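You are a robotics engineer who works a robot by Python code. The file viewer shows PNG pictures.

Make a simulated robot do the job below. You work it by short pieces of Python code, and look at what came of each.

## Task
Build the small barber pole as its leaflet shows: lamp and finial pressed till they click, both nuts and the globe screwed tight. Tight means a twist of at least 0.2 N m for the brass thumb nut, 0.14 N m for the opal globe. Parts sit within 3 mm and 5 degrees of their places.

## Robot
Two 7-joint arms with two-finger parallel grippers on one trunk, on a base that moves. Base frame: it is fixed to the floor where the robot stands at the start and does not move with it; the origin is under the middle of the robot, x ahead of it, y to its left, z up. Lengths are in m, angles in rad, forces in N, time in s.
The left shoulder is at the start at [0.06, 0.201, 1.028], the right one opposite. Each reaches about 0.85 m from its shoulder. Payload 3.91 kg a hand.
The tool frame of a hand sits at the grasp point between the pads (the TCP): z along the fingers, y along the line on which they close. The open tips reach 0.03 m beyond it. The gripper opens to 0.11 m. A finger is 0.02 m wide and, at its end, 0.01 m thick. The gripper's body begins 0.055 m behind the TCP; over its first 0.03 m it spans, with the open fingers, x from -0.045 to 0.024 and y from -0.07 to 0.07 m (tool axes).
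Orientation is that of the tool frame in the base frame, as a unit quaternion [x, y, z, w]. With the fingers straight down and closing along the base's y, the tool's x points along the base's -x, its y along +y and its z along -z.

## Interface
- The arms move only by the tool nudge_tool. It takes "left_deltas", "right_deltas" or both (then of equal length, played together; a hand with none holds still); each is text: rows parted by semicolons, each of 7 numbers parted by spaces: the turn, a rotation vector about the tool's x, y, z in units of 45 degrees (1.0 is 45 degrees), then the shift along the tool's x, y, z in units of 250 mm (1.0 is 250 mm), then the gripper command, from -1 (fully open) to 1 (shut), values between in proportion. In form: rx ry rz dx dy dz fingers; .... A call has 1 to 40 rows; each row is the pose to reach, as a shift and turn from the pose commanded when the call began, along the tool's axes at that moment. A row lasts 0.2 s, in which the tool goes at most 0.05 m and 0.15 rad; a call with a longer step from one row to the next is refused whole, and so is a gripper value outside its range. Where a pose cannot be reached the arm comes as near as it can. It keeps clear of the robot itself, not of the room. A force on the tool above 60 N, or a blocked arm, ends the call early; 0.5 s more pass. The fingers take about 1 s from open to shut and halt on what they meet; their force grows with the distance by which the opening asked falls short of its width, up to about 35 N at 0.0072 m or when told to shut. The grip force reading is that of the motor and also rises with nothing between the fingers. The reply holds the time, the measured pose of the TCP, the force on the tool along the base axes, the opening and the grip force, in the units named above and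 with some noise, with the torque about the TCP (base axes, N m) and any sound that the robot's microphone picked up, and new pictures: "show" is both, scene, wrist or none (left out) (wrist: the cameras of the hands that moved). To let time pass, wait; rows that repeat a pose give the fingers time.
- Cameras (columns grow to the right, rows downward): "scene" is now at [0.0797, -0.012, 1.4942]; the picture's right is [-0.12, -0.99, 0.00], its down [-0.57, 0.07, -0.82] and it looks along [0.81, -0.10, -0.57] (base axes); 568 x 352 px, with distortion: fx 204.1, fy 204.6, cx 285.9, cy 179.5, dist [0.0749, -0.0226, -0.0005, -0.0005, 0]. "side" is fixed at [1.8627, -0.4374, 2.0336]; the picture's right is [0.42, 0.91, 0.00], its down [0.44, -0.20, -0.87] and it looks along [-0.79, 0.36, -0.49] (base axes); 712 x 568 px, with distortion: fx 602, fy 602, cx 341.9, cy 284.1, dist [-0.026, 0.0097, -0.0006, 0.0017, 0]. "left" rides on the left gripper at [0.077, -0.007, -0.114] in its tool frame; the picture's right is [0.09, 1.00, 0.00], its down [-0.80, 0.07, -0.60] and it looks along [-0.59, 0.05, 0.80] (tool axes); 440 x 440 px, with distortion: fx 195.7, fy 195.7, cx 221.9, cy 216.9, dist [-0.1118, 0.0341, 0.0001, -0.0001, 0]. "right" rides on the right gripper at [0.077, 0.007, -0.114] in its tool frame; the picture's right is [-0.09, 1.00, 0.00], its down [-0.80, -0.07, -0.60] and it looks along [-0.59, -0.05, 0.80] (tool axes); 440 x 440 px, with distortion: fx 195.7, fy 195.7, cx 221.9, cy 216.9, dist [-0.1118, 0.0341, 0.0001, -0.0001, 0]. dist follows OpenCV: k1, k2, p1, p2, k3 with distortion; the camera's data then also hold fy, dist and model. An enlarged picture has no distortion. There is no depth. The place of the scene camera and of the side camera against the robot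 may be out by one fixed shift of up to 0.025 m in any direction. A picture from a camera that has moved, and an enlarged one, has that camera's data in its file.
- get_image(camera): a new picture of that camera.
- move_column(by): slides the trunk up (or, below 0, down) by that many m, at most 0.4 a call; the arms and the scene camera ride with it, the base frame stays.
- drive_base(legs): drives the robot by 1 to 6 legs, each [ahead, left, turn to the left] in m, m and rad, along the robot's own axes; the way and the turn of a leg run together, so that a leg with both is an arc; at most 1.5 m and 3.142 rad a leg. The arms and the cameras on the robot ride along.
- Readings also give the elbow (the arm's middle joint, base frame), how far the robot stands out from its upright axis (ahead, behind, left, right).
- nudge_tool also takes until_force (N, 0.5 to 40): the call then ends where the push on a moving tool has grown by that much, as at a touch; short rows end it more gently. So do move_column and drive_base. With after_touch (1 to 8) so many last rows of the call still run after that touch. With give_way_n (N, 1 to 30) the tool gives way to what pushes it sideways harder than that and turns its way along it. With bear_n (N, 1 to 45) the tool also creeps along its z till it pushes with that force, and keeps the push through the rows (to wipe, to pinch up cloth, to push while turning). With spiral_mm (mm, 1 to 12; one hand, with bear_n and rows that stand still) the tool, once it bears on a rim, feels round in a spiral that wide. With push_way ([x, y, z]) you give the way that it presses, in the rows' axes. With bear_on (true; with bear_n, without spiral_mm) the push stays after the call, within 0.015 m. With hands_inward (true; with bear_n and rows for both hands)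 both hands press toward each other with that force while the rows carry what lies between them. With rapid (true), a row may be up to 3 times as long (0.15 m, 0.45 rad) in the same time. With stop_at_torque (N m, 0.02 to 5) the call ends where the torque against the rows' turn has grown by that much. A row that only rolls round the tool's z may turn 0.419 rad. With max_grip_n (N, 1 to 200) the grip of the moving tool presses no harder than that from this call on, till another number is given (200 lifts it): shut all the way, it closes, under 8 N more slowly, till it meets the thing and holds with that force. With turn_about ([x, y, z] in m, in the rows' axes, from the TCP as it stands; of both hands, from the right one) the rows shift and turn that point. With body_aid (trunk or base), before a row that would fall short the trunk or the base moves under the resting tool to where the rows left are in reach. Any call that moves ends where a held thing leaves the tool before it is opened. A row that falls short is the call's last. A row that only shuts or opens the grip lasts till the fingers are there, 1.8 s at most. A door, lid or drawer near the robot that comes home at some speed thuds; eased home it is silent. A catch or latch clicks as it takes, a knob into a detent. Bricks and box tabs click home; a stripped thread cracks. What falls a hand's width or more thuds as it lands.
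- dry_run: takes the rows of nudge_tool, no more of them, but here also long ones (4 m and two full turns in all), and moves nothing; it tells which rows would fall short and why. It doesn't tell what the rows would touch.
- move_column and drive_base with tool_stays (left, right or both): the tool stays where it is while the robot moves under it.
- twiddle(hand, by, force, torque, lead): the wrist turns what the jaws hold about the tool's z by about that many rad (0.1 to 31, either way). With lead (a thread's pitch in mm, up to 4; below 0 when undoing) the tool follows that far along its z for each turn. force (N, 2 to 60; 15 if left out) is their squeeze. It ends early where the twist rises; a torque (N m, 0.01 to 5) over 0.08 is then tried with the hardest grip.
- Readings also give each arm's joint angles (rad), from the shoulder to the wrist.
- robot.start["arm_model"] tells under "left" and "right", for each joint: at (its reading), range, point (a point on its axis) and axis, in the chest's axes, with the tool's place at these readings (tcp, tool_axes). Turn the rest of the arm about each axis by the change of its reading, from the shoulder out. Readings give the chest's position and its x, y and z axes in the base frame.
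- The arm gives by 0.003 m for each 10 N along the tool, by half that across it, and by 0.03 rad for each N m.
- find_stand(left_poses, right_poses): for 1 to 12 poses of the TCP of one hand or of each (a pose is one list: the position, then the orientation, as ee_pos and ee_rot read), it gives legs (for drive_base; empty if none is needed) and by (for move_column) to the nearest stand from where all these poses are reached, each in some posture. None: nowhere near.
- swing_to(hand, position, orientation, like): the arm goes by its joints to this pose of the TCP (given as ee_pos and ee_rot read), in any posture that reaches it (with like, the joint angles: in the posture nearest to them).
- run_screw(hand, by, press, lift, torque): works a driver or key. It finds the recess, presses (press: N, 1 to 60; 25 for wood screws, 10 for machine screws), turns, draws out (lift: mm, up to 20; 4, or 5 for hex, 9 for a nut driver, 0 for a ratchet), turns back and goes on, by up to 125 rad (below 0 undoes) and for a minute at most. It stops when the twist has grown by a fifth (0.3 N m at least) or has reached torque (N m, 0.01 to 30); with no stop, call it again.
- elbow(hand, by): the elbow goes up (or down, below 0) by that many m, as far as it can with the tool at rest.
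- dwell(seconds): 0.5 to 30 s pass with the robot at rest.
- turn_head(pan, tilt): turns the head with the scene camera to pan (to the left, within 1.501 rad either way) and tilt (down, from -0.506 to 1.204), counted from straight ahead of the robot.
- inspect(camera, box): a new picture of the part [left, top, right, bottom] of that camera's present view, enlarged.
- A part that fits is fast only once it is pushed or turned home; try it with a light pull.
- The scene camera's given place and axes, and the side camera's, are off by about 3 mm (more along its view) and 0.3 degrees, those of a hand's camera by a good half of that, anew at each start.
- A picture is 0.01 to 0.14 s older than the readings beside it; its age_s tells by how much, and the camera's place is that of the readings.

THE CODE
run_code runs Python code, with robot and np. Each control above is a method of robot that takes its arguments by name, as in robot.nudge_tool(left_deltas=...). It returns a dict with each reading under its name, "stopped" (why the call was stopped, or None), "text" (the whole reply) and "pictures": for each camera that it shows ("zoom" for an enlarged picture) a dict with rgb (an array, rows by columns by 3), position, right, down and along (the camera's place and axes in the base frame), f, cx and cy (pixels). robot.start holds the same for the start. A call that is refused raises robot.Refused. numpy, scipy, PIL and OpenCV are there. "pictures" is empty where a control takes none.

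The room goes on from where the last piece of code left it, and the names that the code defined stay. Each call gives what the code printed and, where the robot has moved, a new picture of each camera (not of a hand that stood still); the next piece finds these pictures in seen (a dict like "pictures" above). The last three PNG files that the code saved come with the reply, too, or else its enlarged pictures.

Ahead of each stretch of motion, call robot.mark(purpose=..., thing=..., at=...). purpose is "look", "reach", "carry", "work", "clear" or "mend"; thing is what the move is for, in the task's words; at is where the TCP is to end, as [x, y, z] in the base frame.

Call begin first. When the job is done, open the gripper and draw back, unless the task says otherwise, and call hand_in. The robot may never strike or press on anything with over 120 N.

Request:
begin()

```text
The code runs in /workdir/runs/start0.
t: 0.0
left_ee_pos: [0.3394, 0.467, 1.0952]
left_ee_rot: [0.0, 1.0, 0.0, -0.001]
left_force: [0.2, 0.2, 0.3]
left_ft_torque: [-0.01, 0.0, 0.01]
left_gripper_width: 0.1099
left_finger_force: 0.0
left_joint angles: [0.543, 0.021, 0.033, 1.518, -0.307, 1.433, -0.494]
left_elbow: [0.0642, 0.3255, 1.3441]
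right_ee_pos: [0.4111, -0.1708, 1.074]
right_ee_rot: [0.001, 1.0, 0.0, -0.002]
right_force: [0.5, 0.2, -0.2]
right_ft_torque: [-0.01, 0.02, -0.01]
right_gripper_width: 0.1099
right_finger_force: 0.0
right_joint angles: [-0.195, 0.222, 0.143, 1.689, -0.368, 1.368, 0.438]
right_elbow: [0.1313, -0.3007, 1.342]
trunk travel left (down, up): [-0.472, 0.118]
robot x, y, heading: [-0.0003, 0.0013, -0.007]
stands out: [0.461, 0.287, 0.538, 0.372]
chest position: [0.0001, 0.0008, 1.0284]
chest axes: [[1.0, 0.0, -0.0012], [0.0, 1.0, -0.0005], [0.0012, 0.0005, 1.0]]
head pan, tilt: [-0.119, 0.609]
at 0 s; pictures: scene, right, left, side
```

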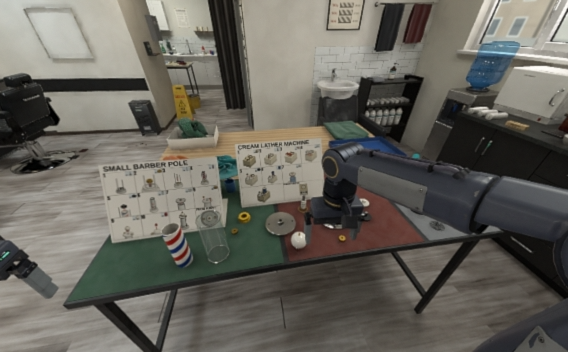

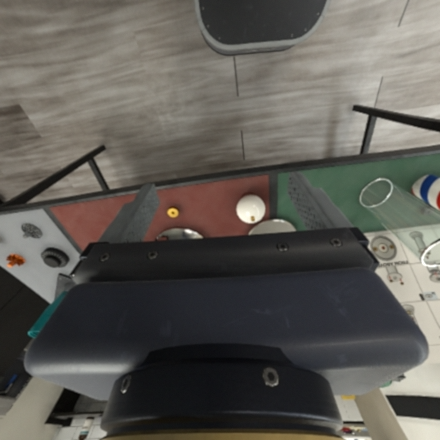

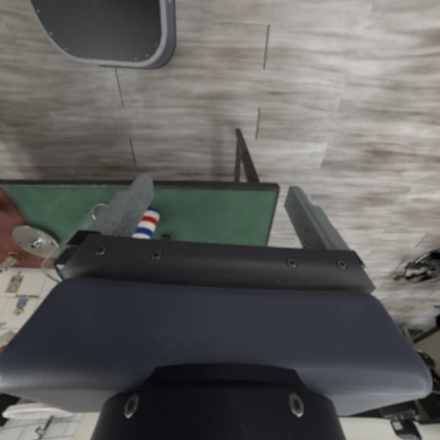

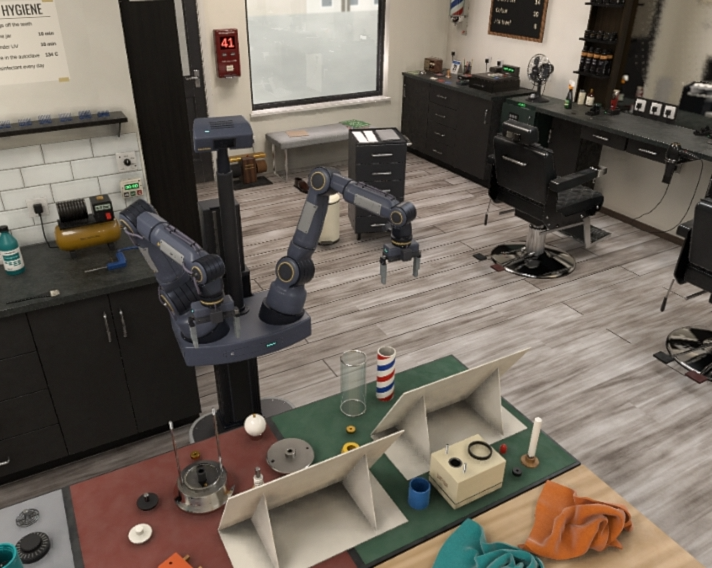

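```python
from PIL import Image
import json
def save(p,name,scale=1):
    im=Image.fromarray(p['rgb'])
    if scale!=1: im=im.resize((int(im.width*scale),int(im.height*scale)),Image.LANCZOS)
    im.save(name)
r=robot.inspect(camera="scene",box=[95,150,235,250])
z=r['pictures']['zoom']; print({k:(v if k!='rgb' else v.shape) for k,v in z.items()})
save(z,'a.png')
print(robot.start.keys()); print(robot.start['arm_model'])
```

```text
{'position': array([ 0.0797, -0.012 ,  1.4942]), 'right': array([-1.177e-01, -9.930e-01,  6.000e-04]), 'down': array([-0.5688,  0.0669, -0.8198]), 'along': array([ 0.814 , -0.0969, -0.5727]), 'f': 726.1, 'cx': 697.6, 'cy': 103.8, 'age_s': 0.045, 'rgb': (351, 568, 3)}
dict_keys(['stopped', 'text', 't', 'left_ee_pos', 'left_ee_rot', 'left_force', 'left_ft_torque', 'left_gripper_width', 'left_finger_force', 'left_joint angles', 'left_elbow', 'right_ee_pos', 'right_ee_rot', 'right_force', 'right_ft_torque', 'right_gripper_width', 'right_finger_force', 'right_joint angles', 'right_elbow', 'trunk travel left (down, up)', 'robot x, y, heading', 'stands out', 'chest position', 'chest axes', 'head pan, tilt', 'pictures', 'arm_model'])
{'left': {'at': [0.5428, 0.02025, 0.03264, 1.51861, -0.30753, 1.43274, -0.49375], 'range': [[-2.25147, 2.25147], [-1.46608, 2.05949], [-2.56563, 2.56563], [0.03491, 2.6529], [-2.86234, 2.86234], [-2.00713, 2.00713], [-3.00197, 3.00197]], 'point': [[0.0589, 0.1458, -0.1508], [0.0587, 0.2009, 0.0004], [0.0604, 0.2366, 0.0953], [0.0642, 0.3199, 0.3167], [0.1513, 0.3668, 0.3031], [0.3364, 0.4664, 0.2742], [0.3365, 0.4665, 0.2042]], 'axis': [[-0.0012, 0.3424, 0.9396], [-0.5161, 0.8045, -0.2939], [-0.0162, -0.3522, -0.9358], [-0.4879, 0.8197, -0.3001], [-0.8724, -0.4695, 0.1361], [-0.4739, 0.8806, -0.0002], [-0.0015, -0.0005, 1.0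]], 'slides': [False, False, False, False, False, False, False], 'tcp': [0.3367, 0.4665, 0.0692], 'tool_axes': [[-1.0, -0.0001, -0.0015], [-0.0001, 1.0, 0.0005], [0.0015, 0.0005, -1.0]]}, 'right': {'at': [-0.19635, 0.22253, 0.14347, 1.68896, -0.36896, 1.36764, 0.43843], 'range': [[-2.25147, 2.25147], [-1.46608, 2.05949], [-2.56563, 2.56563], [0.03491, 2.6529], [-2.86234, 2.86234], [-2.00713, 2.00713], [-3.00197, 3.00197]], 'point': [[0.0589, -0.1467, -0.151], [0.0587, -0.2019, 0.0002], [0.0805, -0.2318, 0.0946], [0.1315, -0.3015, 0.3149], [0.2201, -0.26, 0.2949], [0.4083, -0.1718, 0.2524], [0.4084, -0.1717, 0.1824]], 'axis': [[0.0012, 0.3434, -0.9392], [-0.1955, 0.9212, 0.3365], [0.2153, -0.2945, 0.9311], [-0.3303, 0.8753, 0.3532], [0.8872, 0.4156, -0.2003], [-0.4243, 0.9055, -0.0001], [0.0015, 0.0005, -1.0]], 'slides': [False, False, False, False, False, False, False], 'tcp': [0.4086, -0.1717, 0.0474], 'tool_axes': [[-1.0, 0.0003, -0.0015], [0.0003, 1.0, 0.0005], [0.0015, 0.0005, -1.0]]}}
at 0 s; pictures: a.png
```

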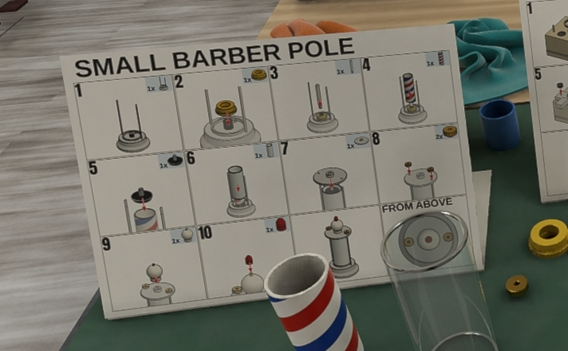

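```python
def zoom(cam,box,name=None,scale=2):
    r=robot.inspect(camera=cam,box=box); z=r['pictures']['zoom']
    if name: save(z,name,scale)
    return z
zoom('scene',[100,165,165,205],'a.png')
zoom('scene',[160,160,225,200],'b.png')
zoom('scene',[102,190,167,230],'c.png')
```

```text
at 0 s; pictures: a.png, b.png, c.png
```

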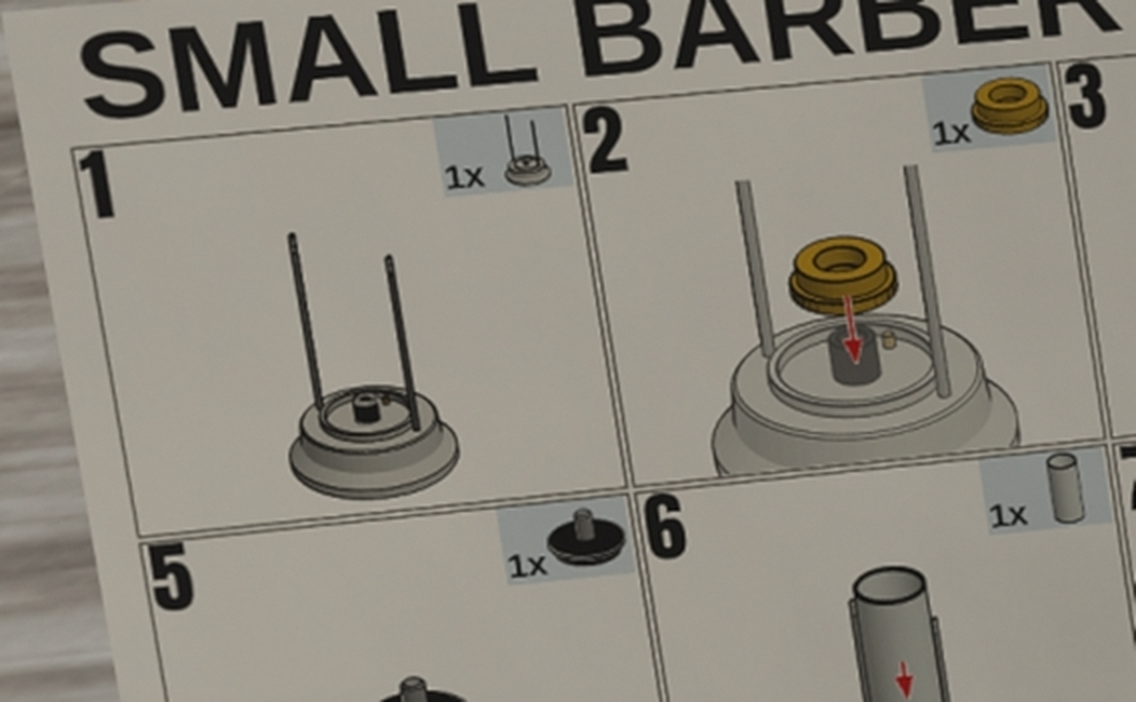

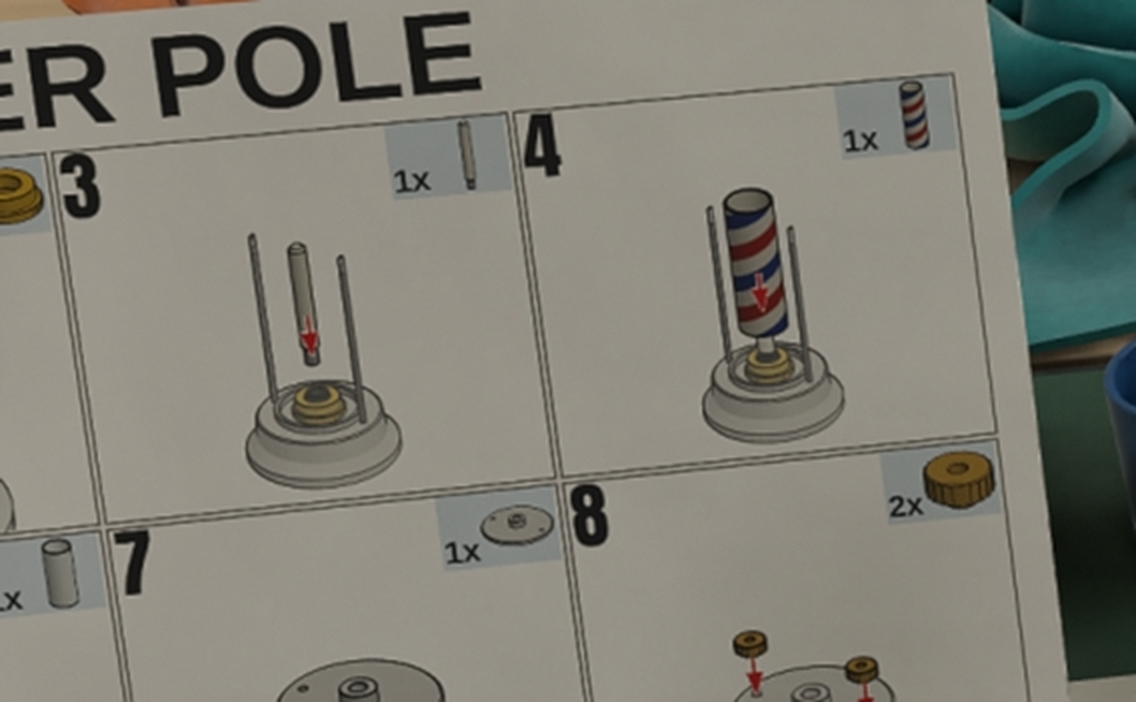

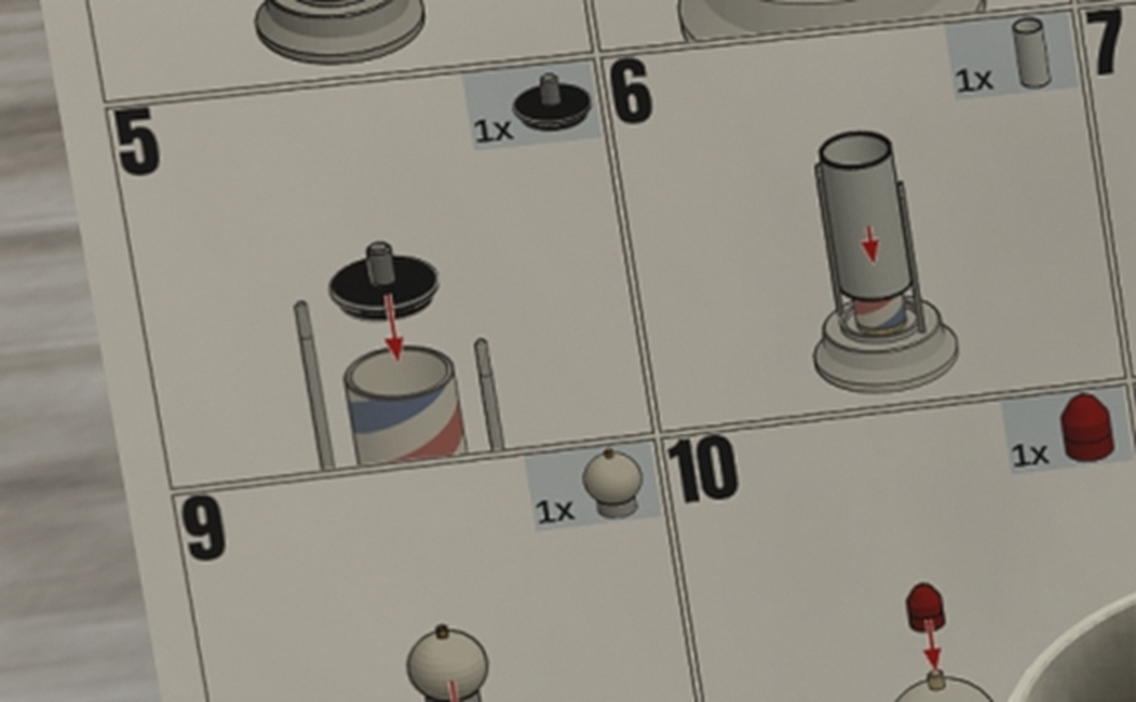

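```python
zoom('scene',[163,185,228,225],'a.png')
zoom('scene',[105,210,170,250],'b.png')
zoom('scene',[165,200,230,240],'c.png')
```

```text
at 0 s; pictures: a.png, b.png, c.png
```

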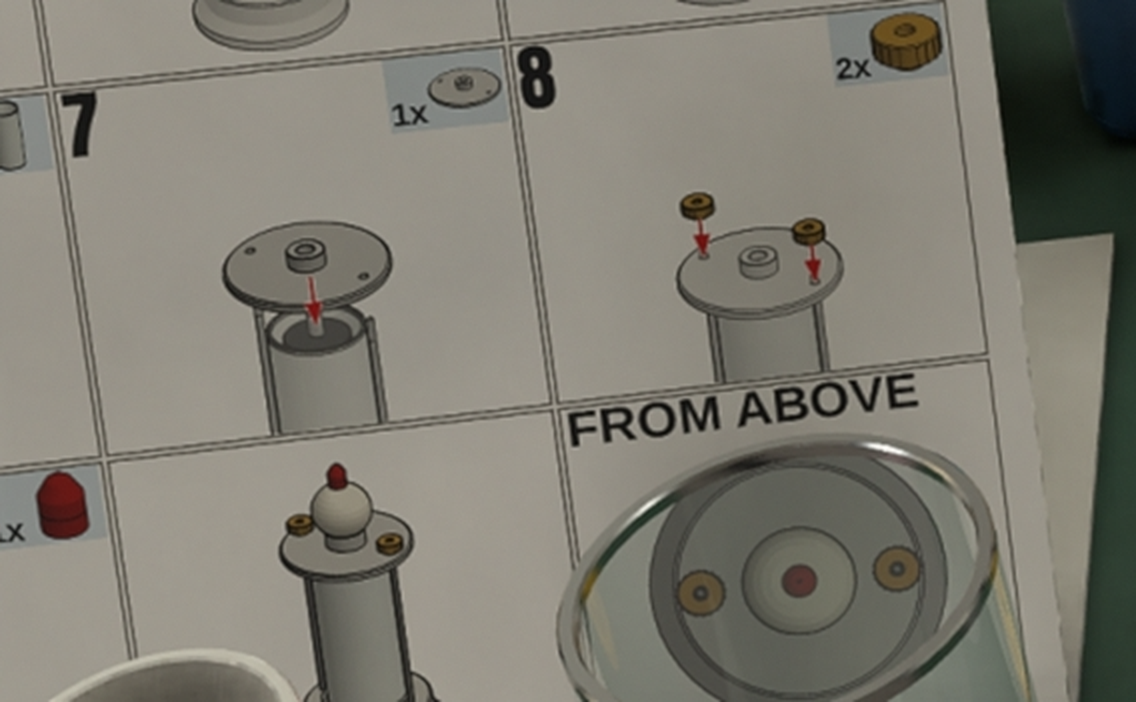

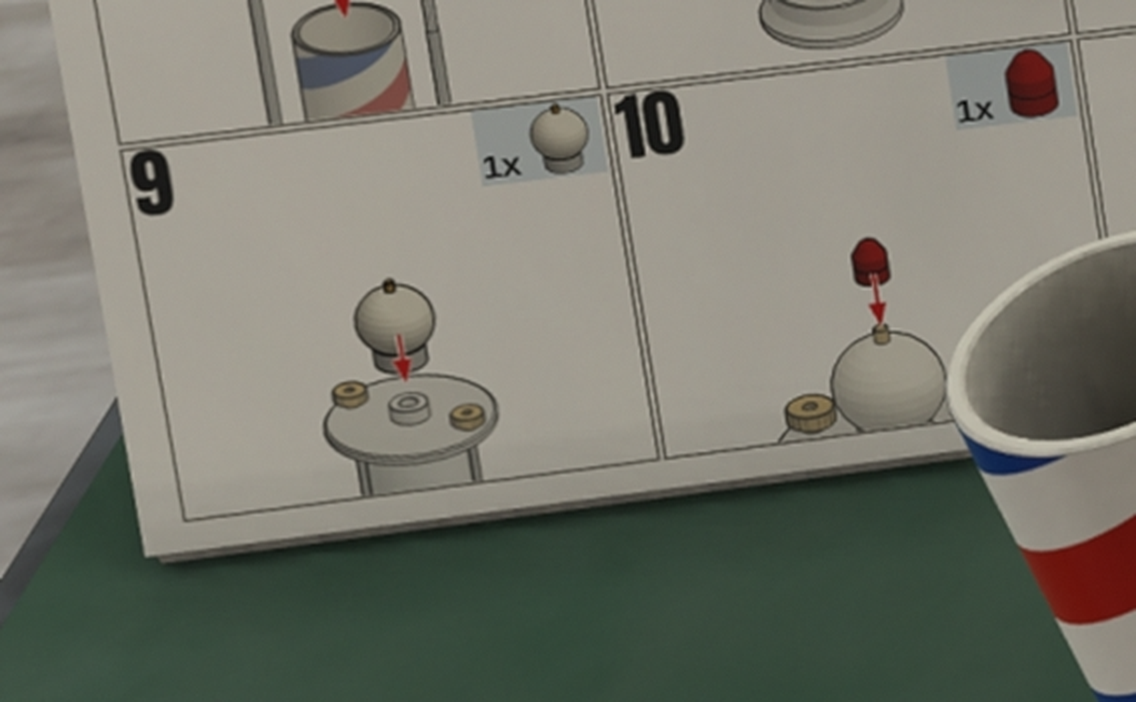

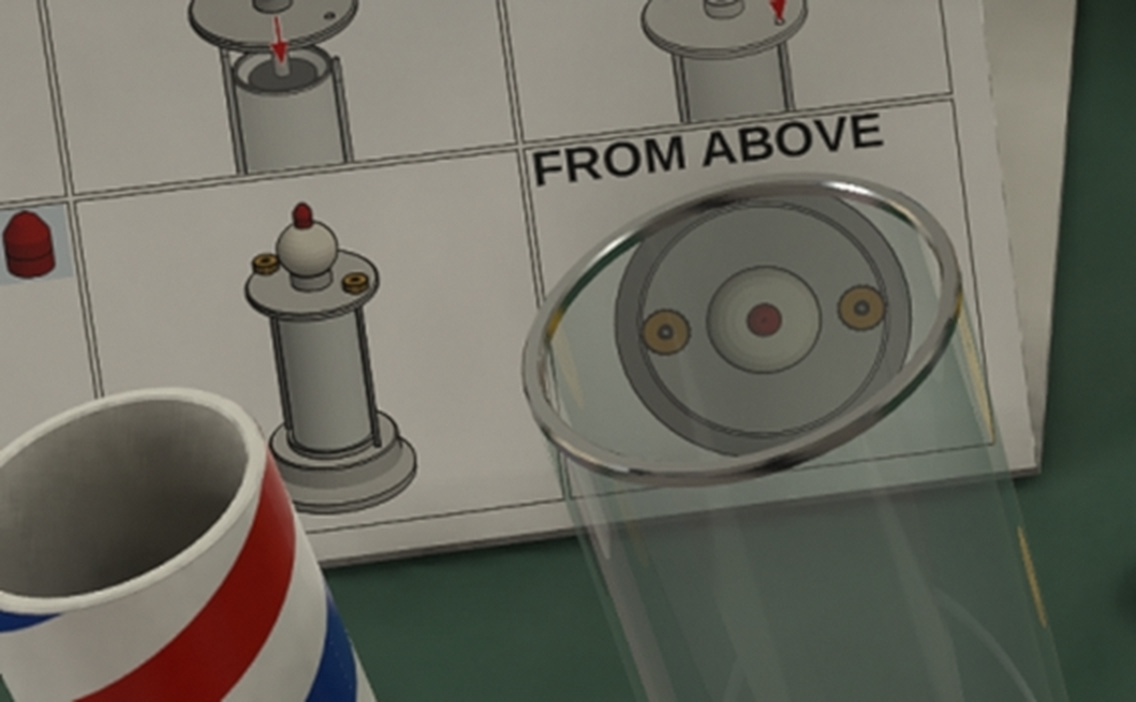

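```python
zoom('side',[110,380,340,568],'a.png',1.5)
zoom('side',[310,320,580,540],'b.png',1.5)
zoom('scene',[225,135,385,260],'c.png')
```

```text
at 0 s; pictures: a.png, b.png, c.png
```

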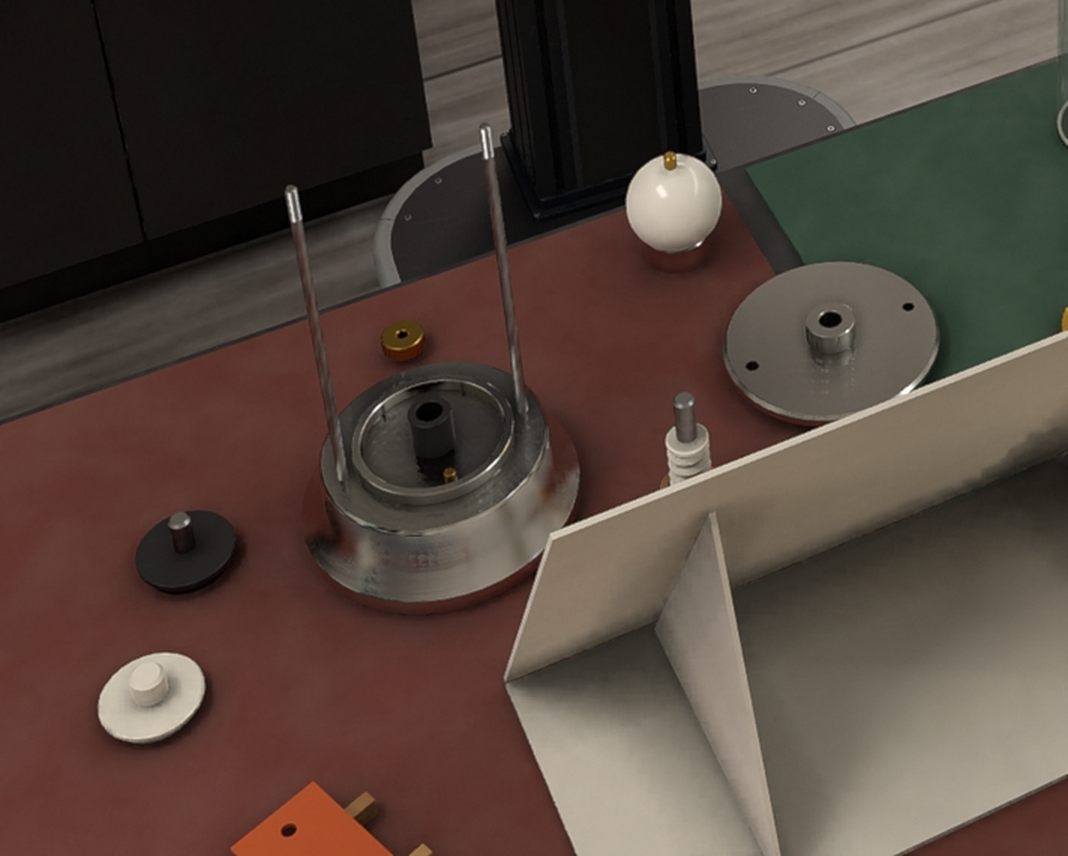

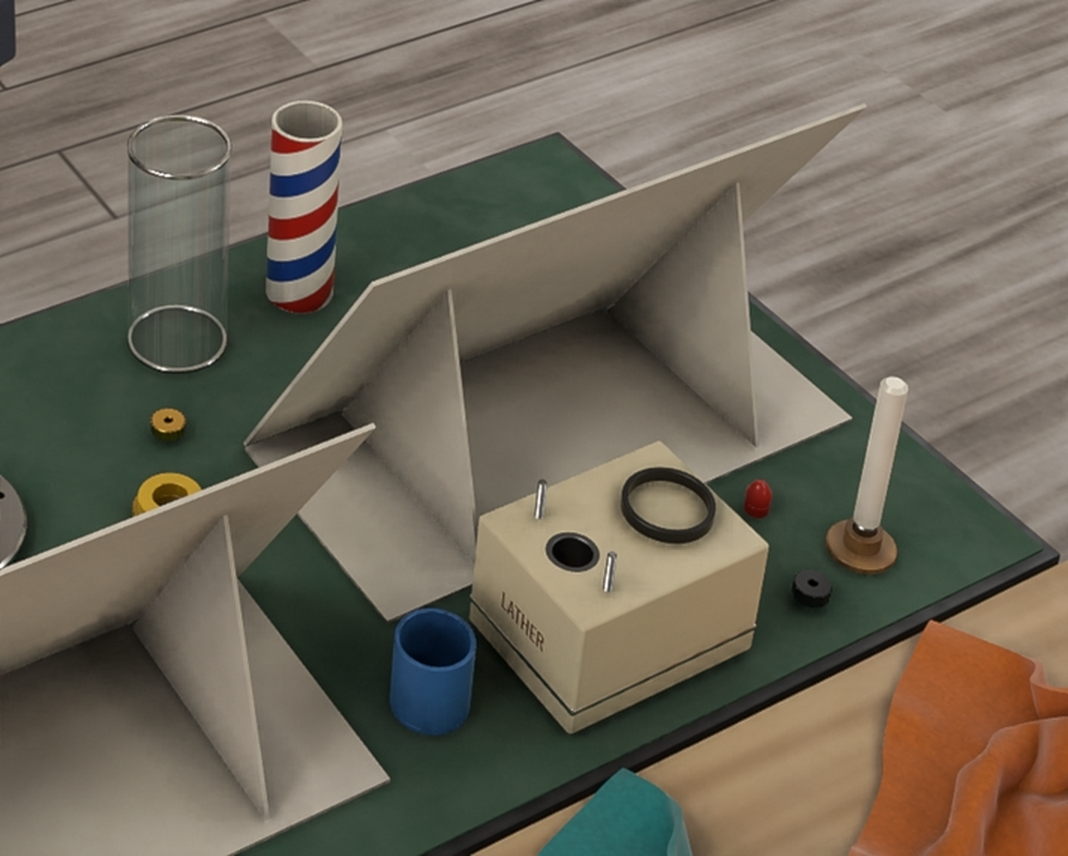

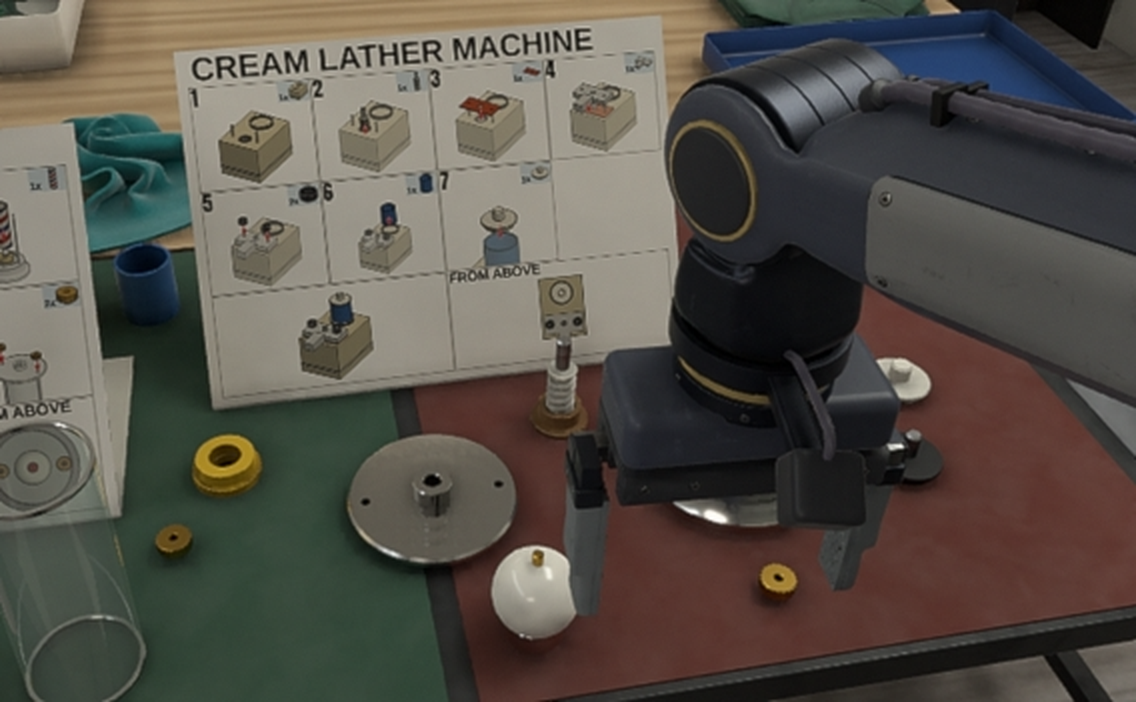

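```python
import cv2
from scipy.spatial.transform import Rotation as Rot
from PIL import ImageDraw
np.set_printoptions(precision=4,suppress=True,linewidth=150)
P0=robot.start['pictures']
for k,p in P0.items(): print(k,{a:(b if a!='rgb' else b.shape) for a,b in p.items()})
def ray(p,u,v):
    fx=p['f']; fy=p.get('fy',fx)
    if p.get('dist') is not None:
        K=np.array([[fx,0,p['cx']],[0,fy,p['cy']],[0,0,1.]])
        x,y=cv2.undistortPoints(np.array([[[u,v]]],float),K,np.array(p['dist'],float))[0,0]
    else: x,y=(u-p['cx'])/fx,(v-p['cy'])/fy
    d=x*np.array(p['right'])+y*np.array(p['down'])+np.array(p['along'])
    return np.array(p['position'],float),d/np.linalg.norm(d)
def proj(p,X):
    X=np.atleast_2d(X)-np.array(p['position'])
    c=np.stack([X@np.array(p['right']),X@np.array(p['down']),X@np.array(p['along'])],1)
    fx=p['f']; fy=p.get('fy',fx)
    x=c[:,0]/c[:,2]; y=c[:,1]/c[:,2]
    if p.get('dist') is not None:
        k1,k2,p1,p2,k3=p['dist']; r2=x*x+y*y; k=1+k1*r2+k2*r2*r2+k3*r2**3
        x,y=x*k+2*p1*x*y+p2*(r2+2*x*x), y*k+p1*(r2+2*y*y)+2*p2*x*y
    return np.stack([fx*x+p['cx'],fy*y+p['cy']],1).squeeze()
def onz(p,u,v,z):
    o,d=ray(p,u,v); return o+d*(z-o[2])/d[2]
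def tri(*obs):
    A=np.zeros((3,3));b=np.zeros(3);R=[]
    for p,u,v in obs:
        o,d=ray(p,u,v); M=np.eye(3)-np.outer(d,d); A+=M;b+=M@o;R.append((o,M))
    X=np.linalg.solve(A,b)
    return X,np.array([np.linalg.norm(M@(X-o)) for o,M in R])
def grid(p,name,scale=2,step=50):
    im=Image.fromarray(p['rgb']); im=im.resize((int(im.width*scale),int(im.height*scale)),Image.LANCZOS)
    d=ImageDraw.Draw(im)
    for x in range(0,p['rgb'].shape[1],step):
        X=(x+.5)*scale-.5; d.line([(X,0),(X,8)],fill=(0,255,255)); d.text((X+2,8),str(x),fill=(0,255,255))
    for y in range(0,p['rgb'].shape[0],step):
        Y=(y+.5)*scale-.5; d.line([(0,Y),(8,Y)],fill=(0,255,255)); d.text((10,Y-4),str(y),fill=(0,255,255))
    im.save(name)
Z={}
Z['s_base']=zoom('side',[140,400,260,520],'a.png',1.5)
Z['s_lamp']=zoom('side',[470,405,580,495],'b.png',1.5)
Z['s_mid']=zoom('side',[225,400,345,496],'c.png',1.5)
for k,p in Z.items(): print(k,{a:(b if a!='rgb' else b.shape) for a,b in p.items()})
```

```text
scene {'position': array([ 0.0797, -0.012 ,  1.4942]), 'right': array([-0.1177, -0.993 ,  0.0006]), 'down': array([-0.5688,  0.0669, -0.8198]), 'along': array([ 0.814 , -0.0969, -0.5727]), 'f': 204.1, 'cx': 285.9, 'cy': 179.5, 'fy': 204.6, 'dist': array([ 0.0749, -0.0226, -0.0005, -0.0005,  0.    ]), 'model': 'radial', 'age_s': 0.045, 'rgb': (352, 568, 3)}
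right {'position': array([ 0.334 , -0.1638,  1.1895]), 'right': array([ 0.0885,  0.9961, -0.0009]), 'down': array([ 0.8015, -0.0706,  0.5939]), 'along': array([ 0.5914, -0.0534, -0.8046]), 'f': 195.7, 'cx': 221.9, 'cy': 216.9, 'fy': 195.7, 'dist': array([-0.1118,  0.0341,  0.0001, -0.0001,  0.    ]), 'model': 'radial', 'age_s': 0.054, 'rgb': (440, 440, 3)}
left {'position': array([0.2631, 0.4614, 1.2086]), 'right': array([-0.0887,  0.996 , -0.0011]), 'down': array([0.8012, 0.0721, 0.5941]), 'along': array([ 0.5918,  0.0519, -0.8044]), 'f': 195.7, 'cx': 221.9, 'cy': 216.9, 'fy': 195.7, 'dist': array([-0.1118,  0.0341,  0.0001, -0.0001,  0.    ]), 'model': 'radial', 'age_s': 0.024, 'rgb': (440, 440, 3)}
side {'position': array([ 1.8627, -0.4374,  2.0336]), 'right': array([0.4171, 0.9088, 0.    ]), 'down': array([ 0.4423, -0.203 , -0.8736]), 'along': array([-0.794 ,  0.3644, -0.4867]), 'f': 602.0, 'cx': 341.9, 'cy': 284.1, 'fy': 602.0, 'dist': array([-0.026 ,  0.0097, -0.0006,  0.0017,  0.    ]), 'model': 'radial', 'age_s': 0.034, 'rgb': (568, 712, 3)}
s_base {'position': array([ 1.8627, -0.4374,  2.0336]), 'right': array([0.4171, 0.9088, 0.    ]), 'down': array([ 0.4423, -0.203 , -0.8736]), 'along': array([-0.794 ,  0.3644, -0.4867]), 'f': 2822.2, 'cx': 1026.0, 'cy': -544.4, 'age_s': 0.034, 'rgb': (571, 712, 3)}
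s_lamp {'position': array([ 1.8627, -0.4374,  2.0336]), 'right': array([0.4171, 0.9088, 0.    ]), 'down': array([ 0.4423, -0.203 , -0.8736]), 'along': array([-0.794 ,  0.3644, -0.4867]), 'f': 3774.2, 'cx': -795.6, 'cy': -759.3, 'age_s': 0.034, 'rgb': (571, 712, 3)}
s_mid {'position': array([ 1.8627, -0.4374,  2.0336]), 'right': array([0.4171, 0.9088, 0.    ]), 'down': array([ 0.4423, -0.203 , -0.8736]), 'along': array([-0.794 ,  0.3644, -0.4867]), 'f': 3544.3, 'cx': 693.3, 'cy': -683.2, 'age_s': 0.034, 'rgb': (571, 712, 3)}
at 0 s; pictures: a.png, b.png, c.png
```

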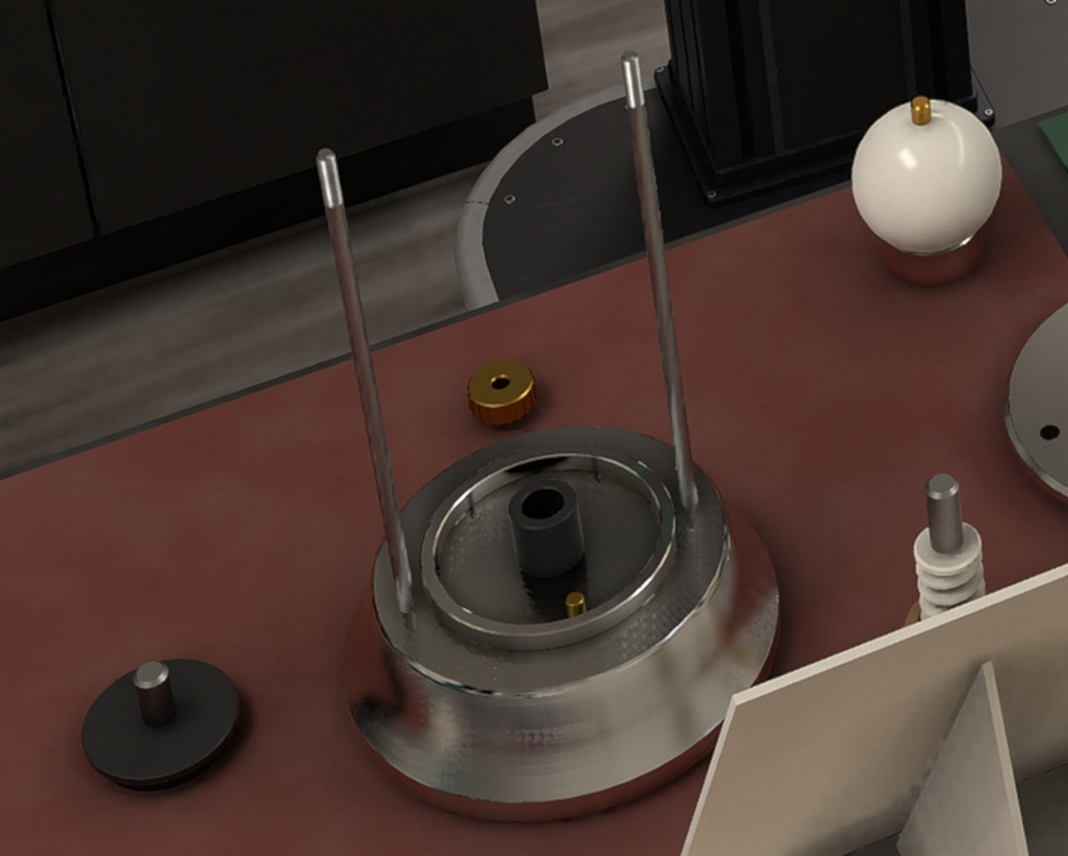

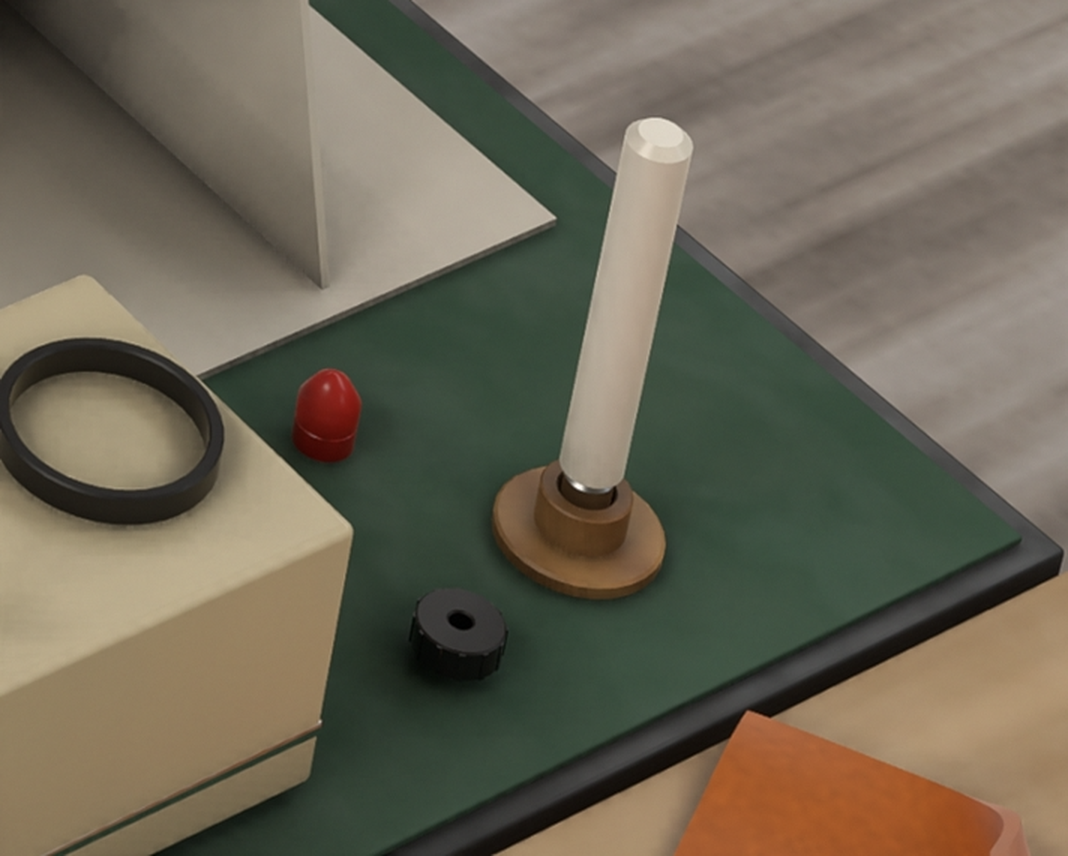

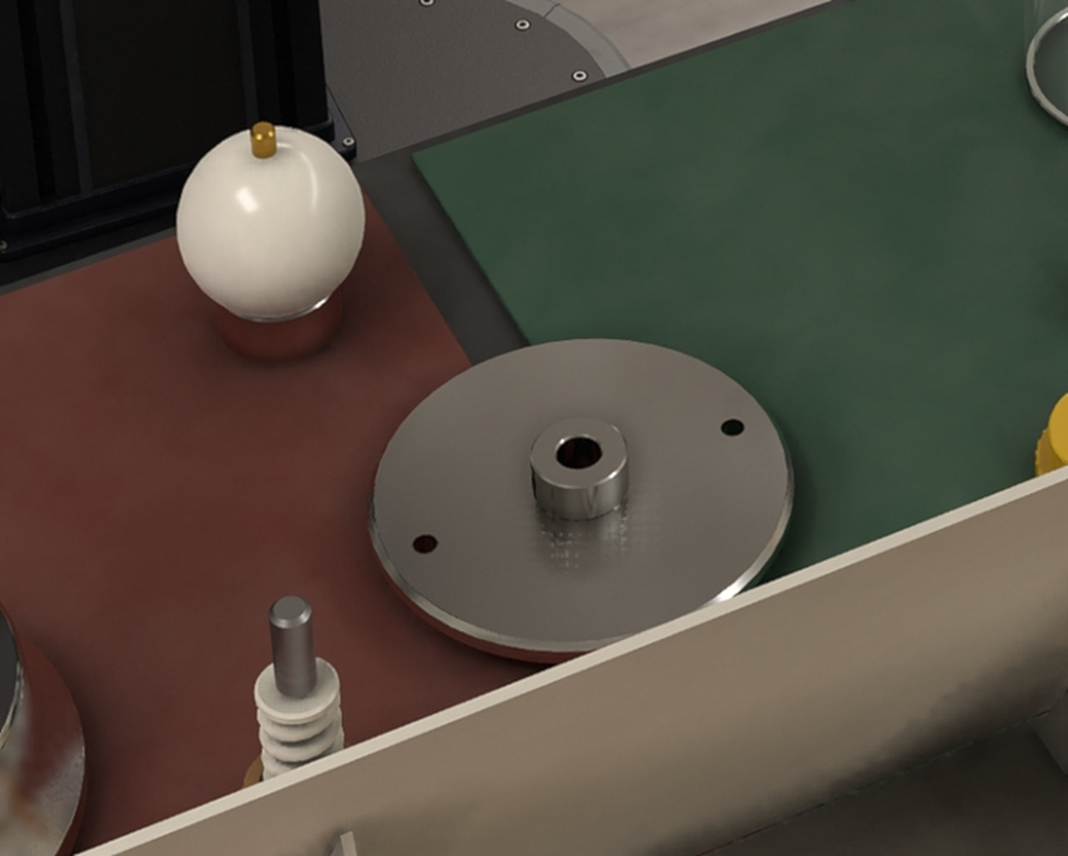

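```python
Z['c_mid']=zoom('scene',[260,205,355,260],'a.png',2)
Z['r_mid']=zoom('right',[160,160,280,260],'b.png',2)
Z['c_left']=zoom('scene',[155,200,260,272],'c.png',2)
for k,p in Z.items(): print(k,p['f'],p['rgb'].shape)
```

```text
s_base 2822.2 (571, 712, 3)
s_lamp 3774.2 (571, 712, 3)
s_mid 3544.3 (571, 712, 3)
c_mid 1228.6 (351, 568, 3)
r_mid 703.6 (440, 440, 3)
c_left 1009.8 (351, 568, 3)
at 0 s; pictures: a.png, b.png, c.png
```

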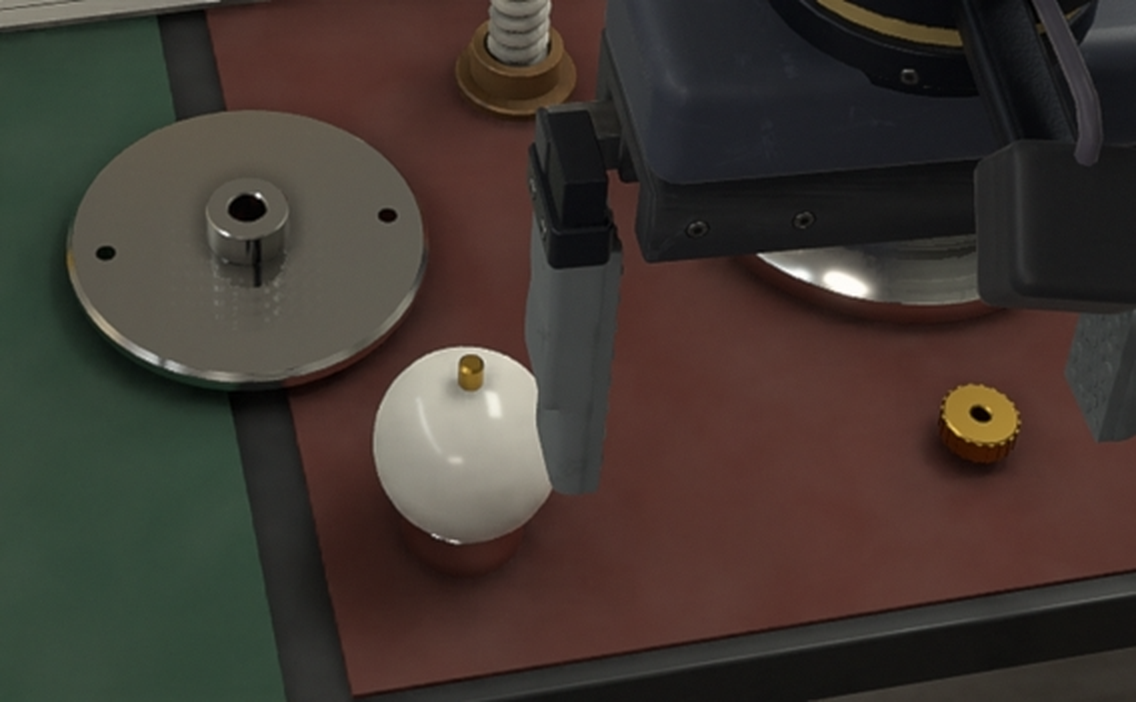

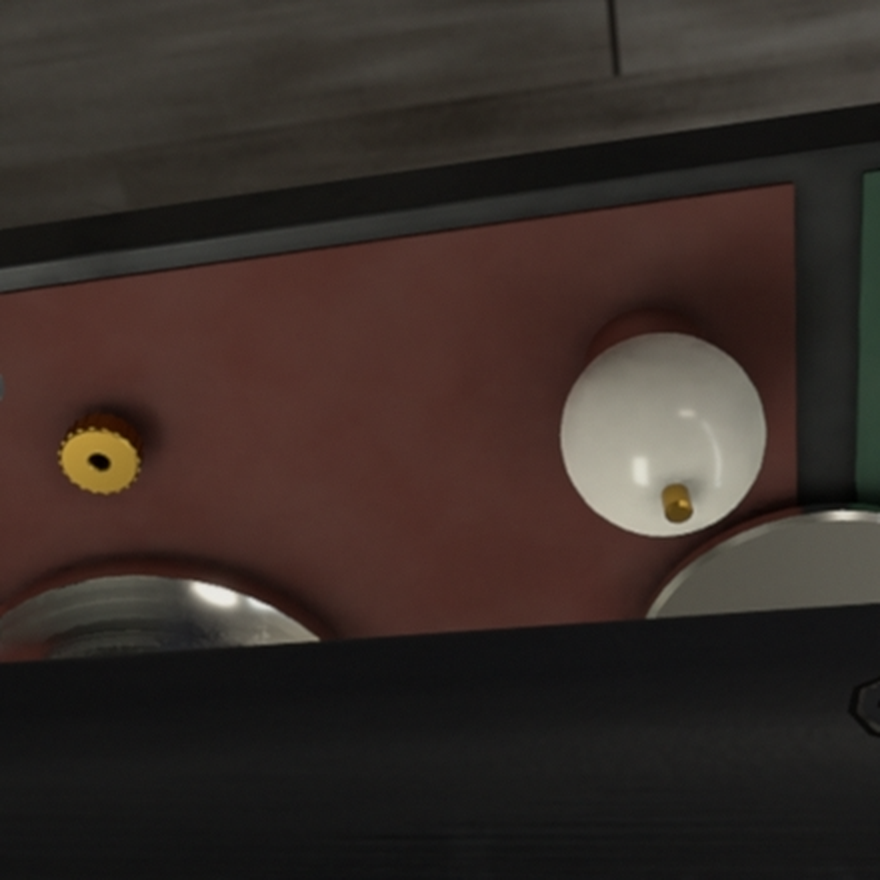

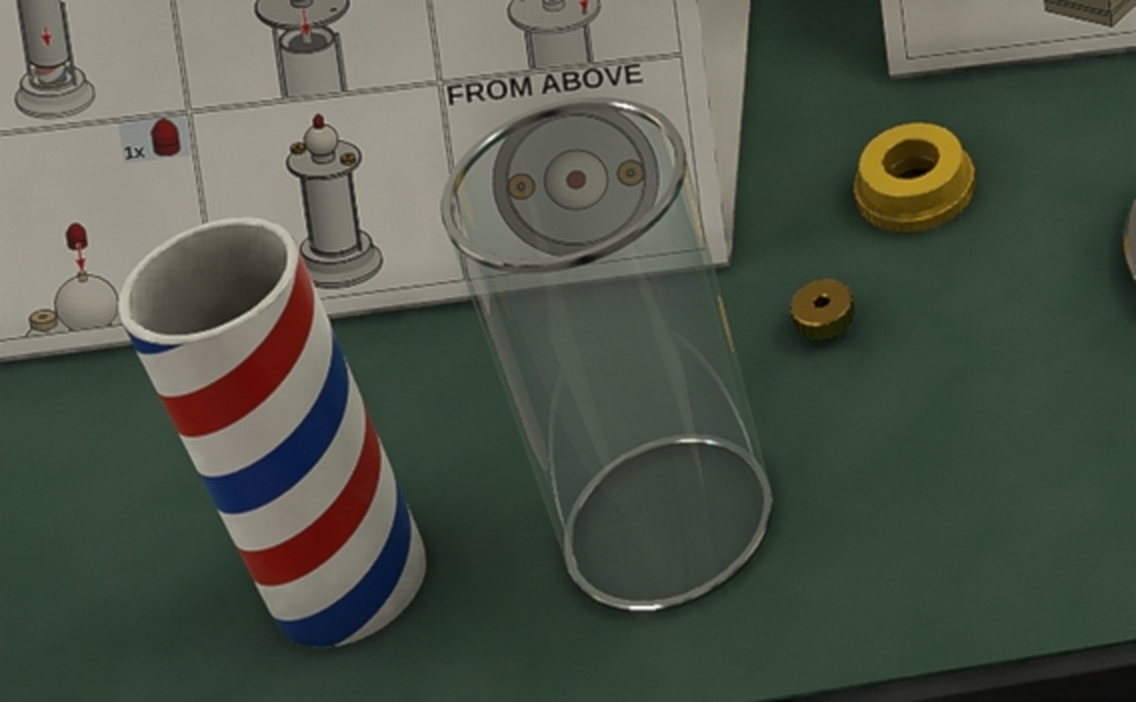

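```python
Z['s_left']=zoom('side',[310,340,430,460],'a.png',1.5)
Z['r_left']=zoom('right',[340,160,440,260],'b.png',2)
Z['l_left']=zoom('left',[5,170,175,280],'c.png',2)
for k,p in Z.items(): print(k,p['f'],p['rgb'].shape)
```

```text
s_base 2822.2 (571, 712, 3)
s_lamp 3774.2 (571, 712, 3)
s_mid 3544.3 (571, 712, 3)
c_mid 1228.6 (351, 568, 3)
r_mid 703.6 (440, 440, 3)
c_left 1009.8 (351, 568, 3)
s_left 2853.9 (571, 712, 3)
r_left 733.8 (440, 440, 3)
l_left 449.9 (440, 440, 3)
at 0 s; pictures: a.png, b.png, c.png
```

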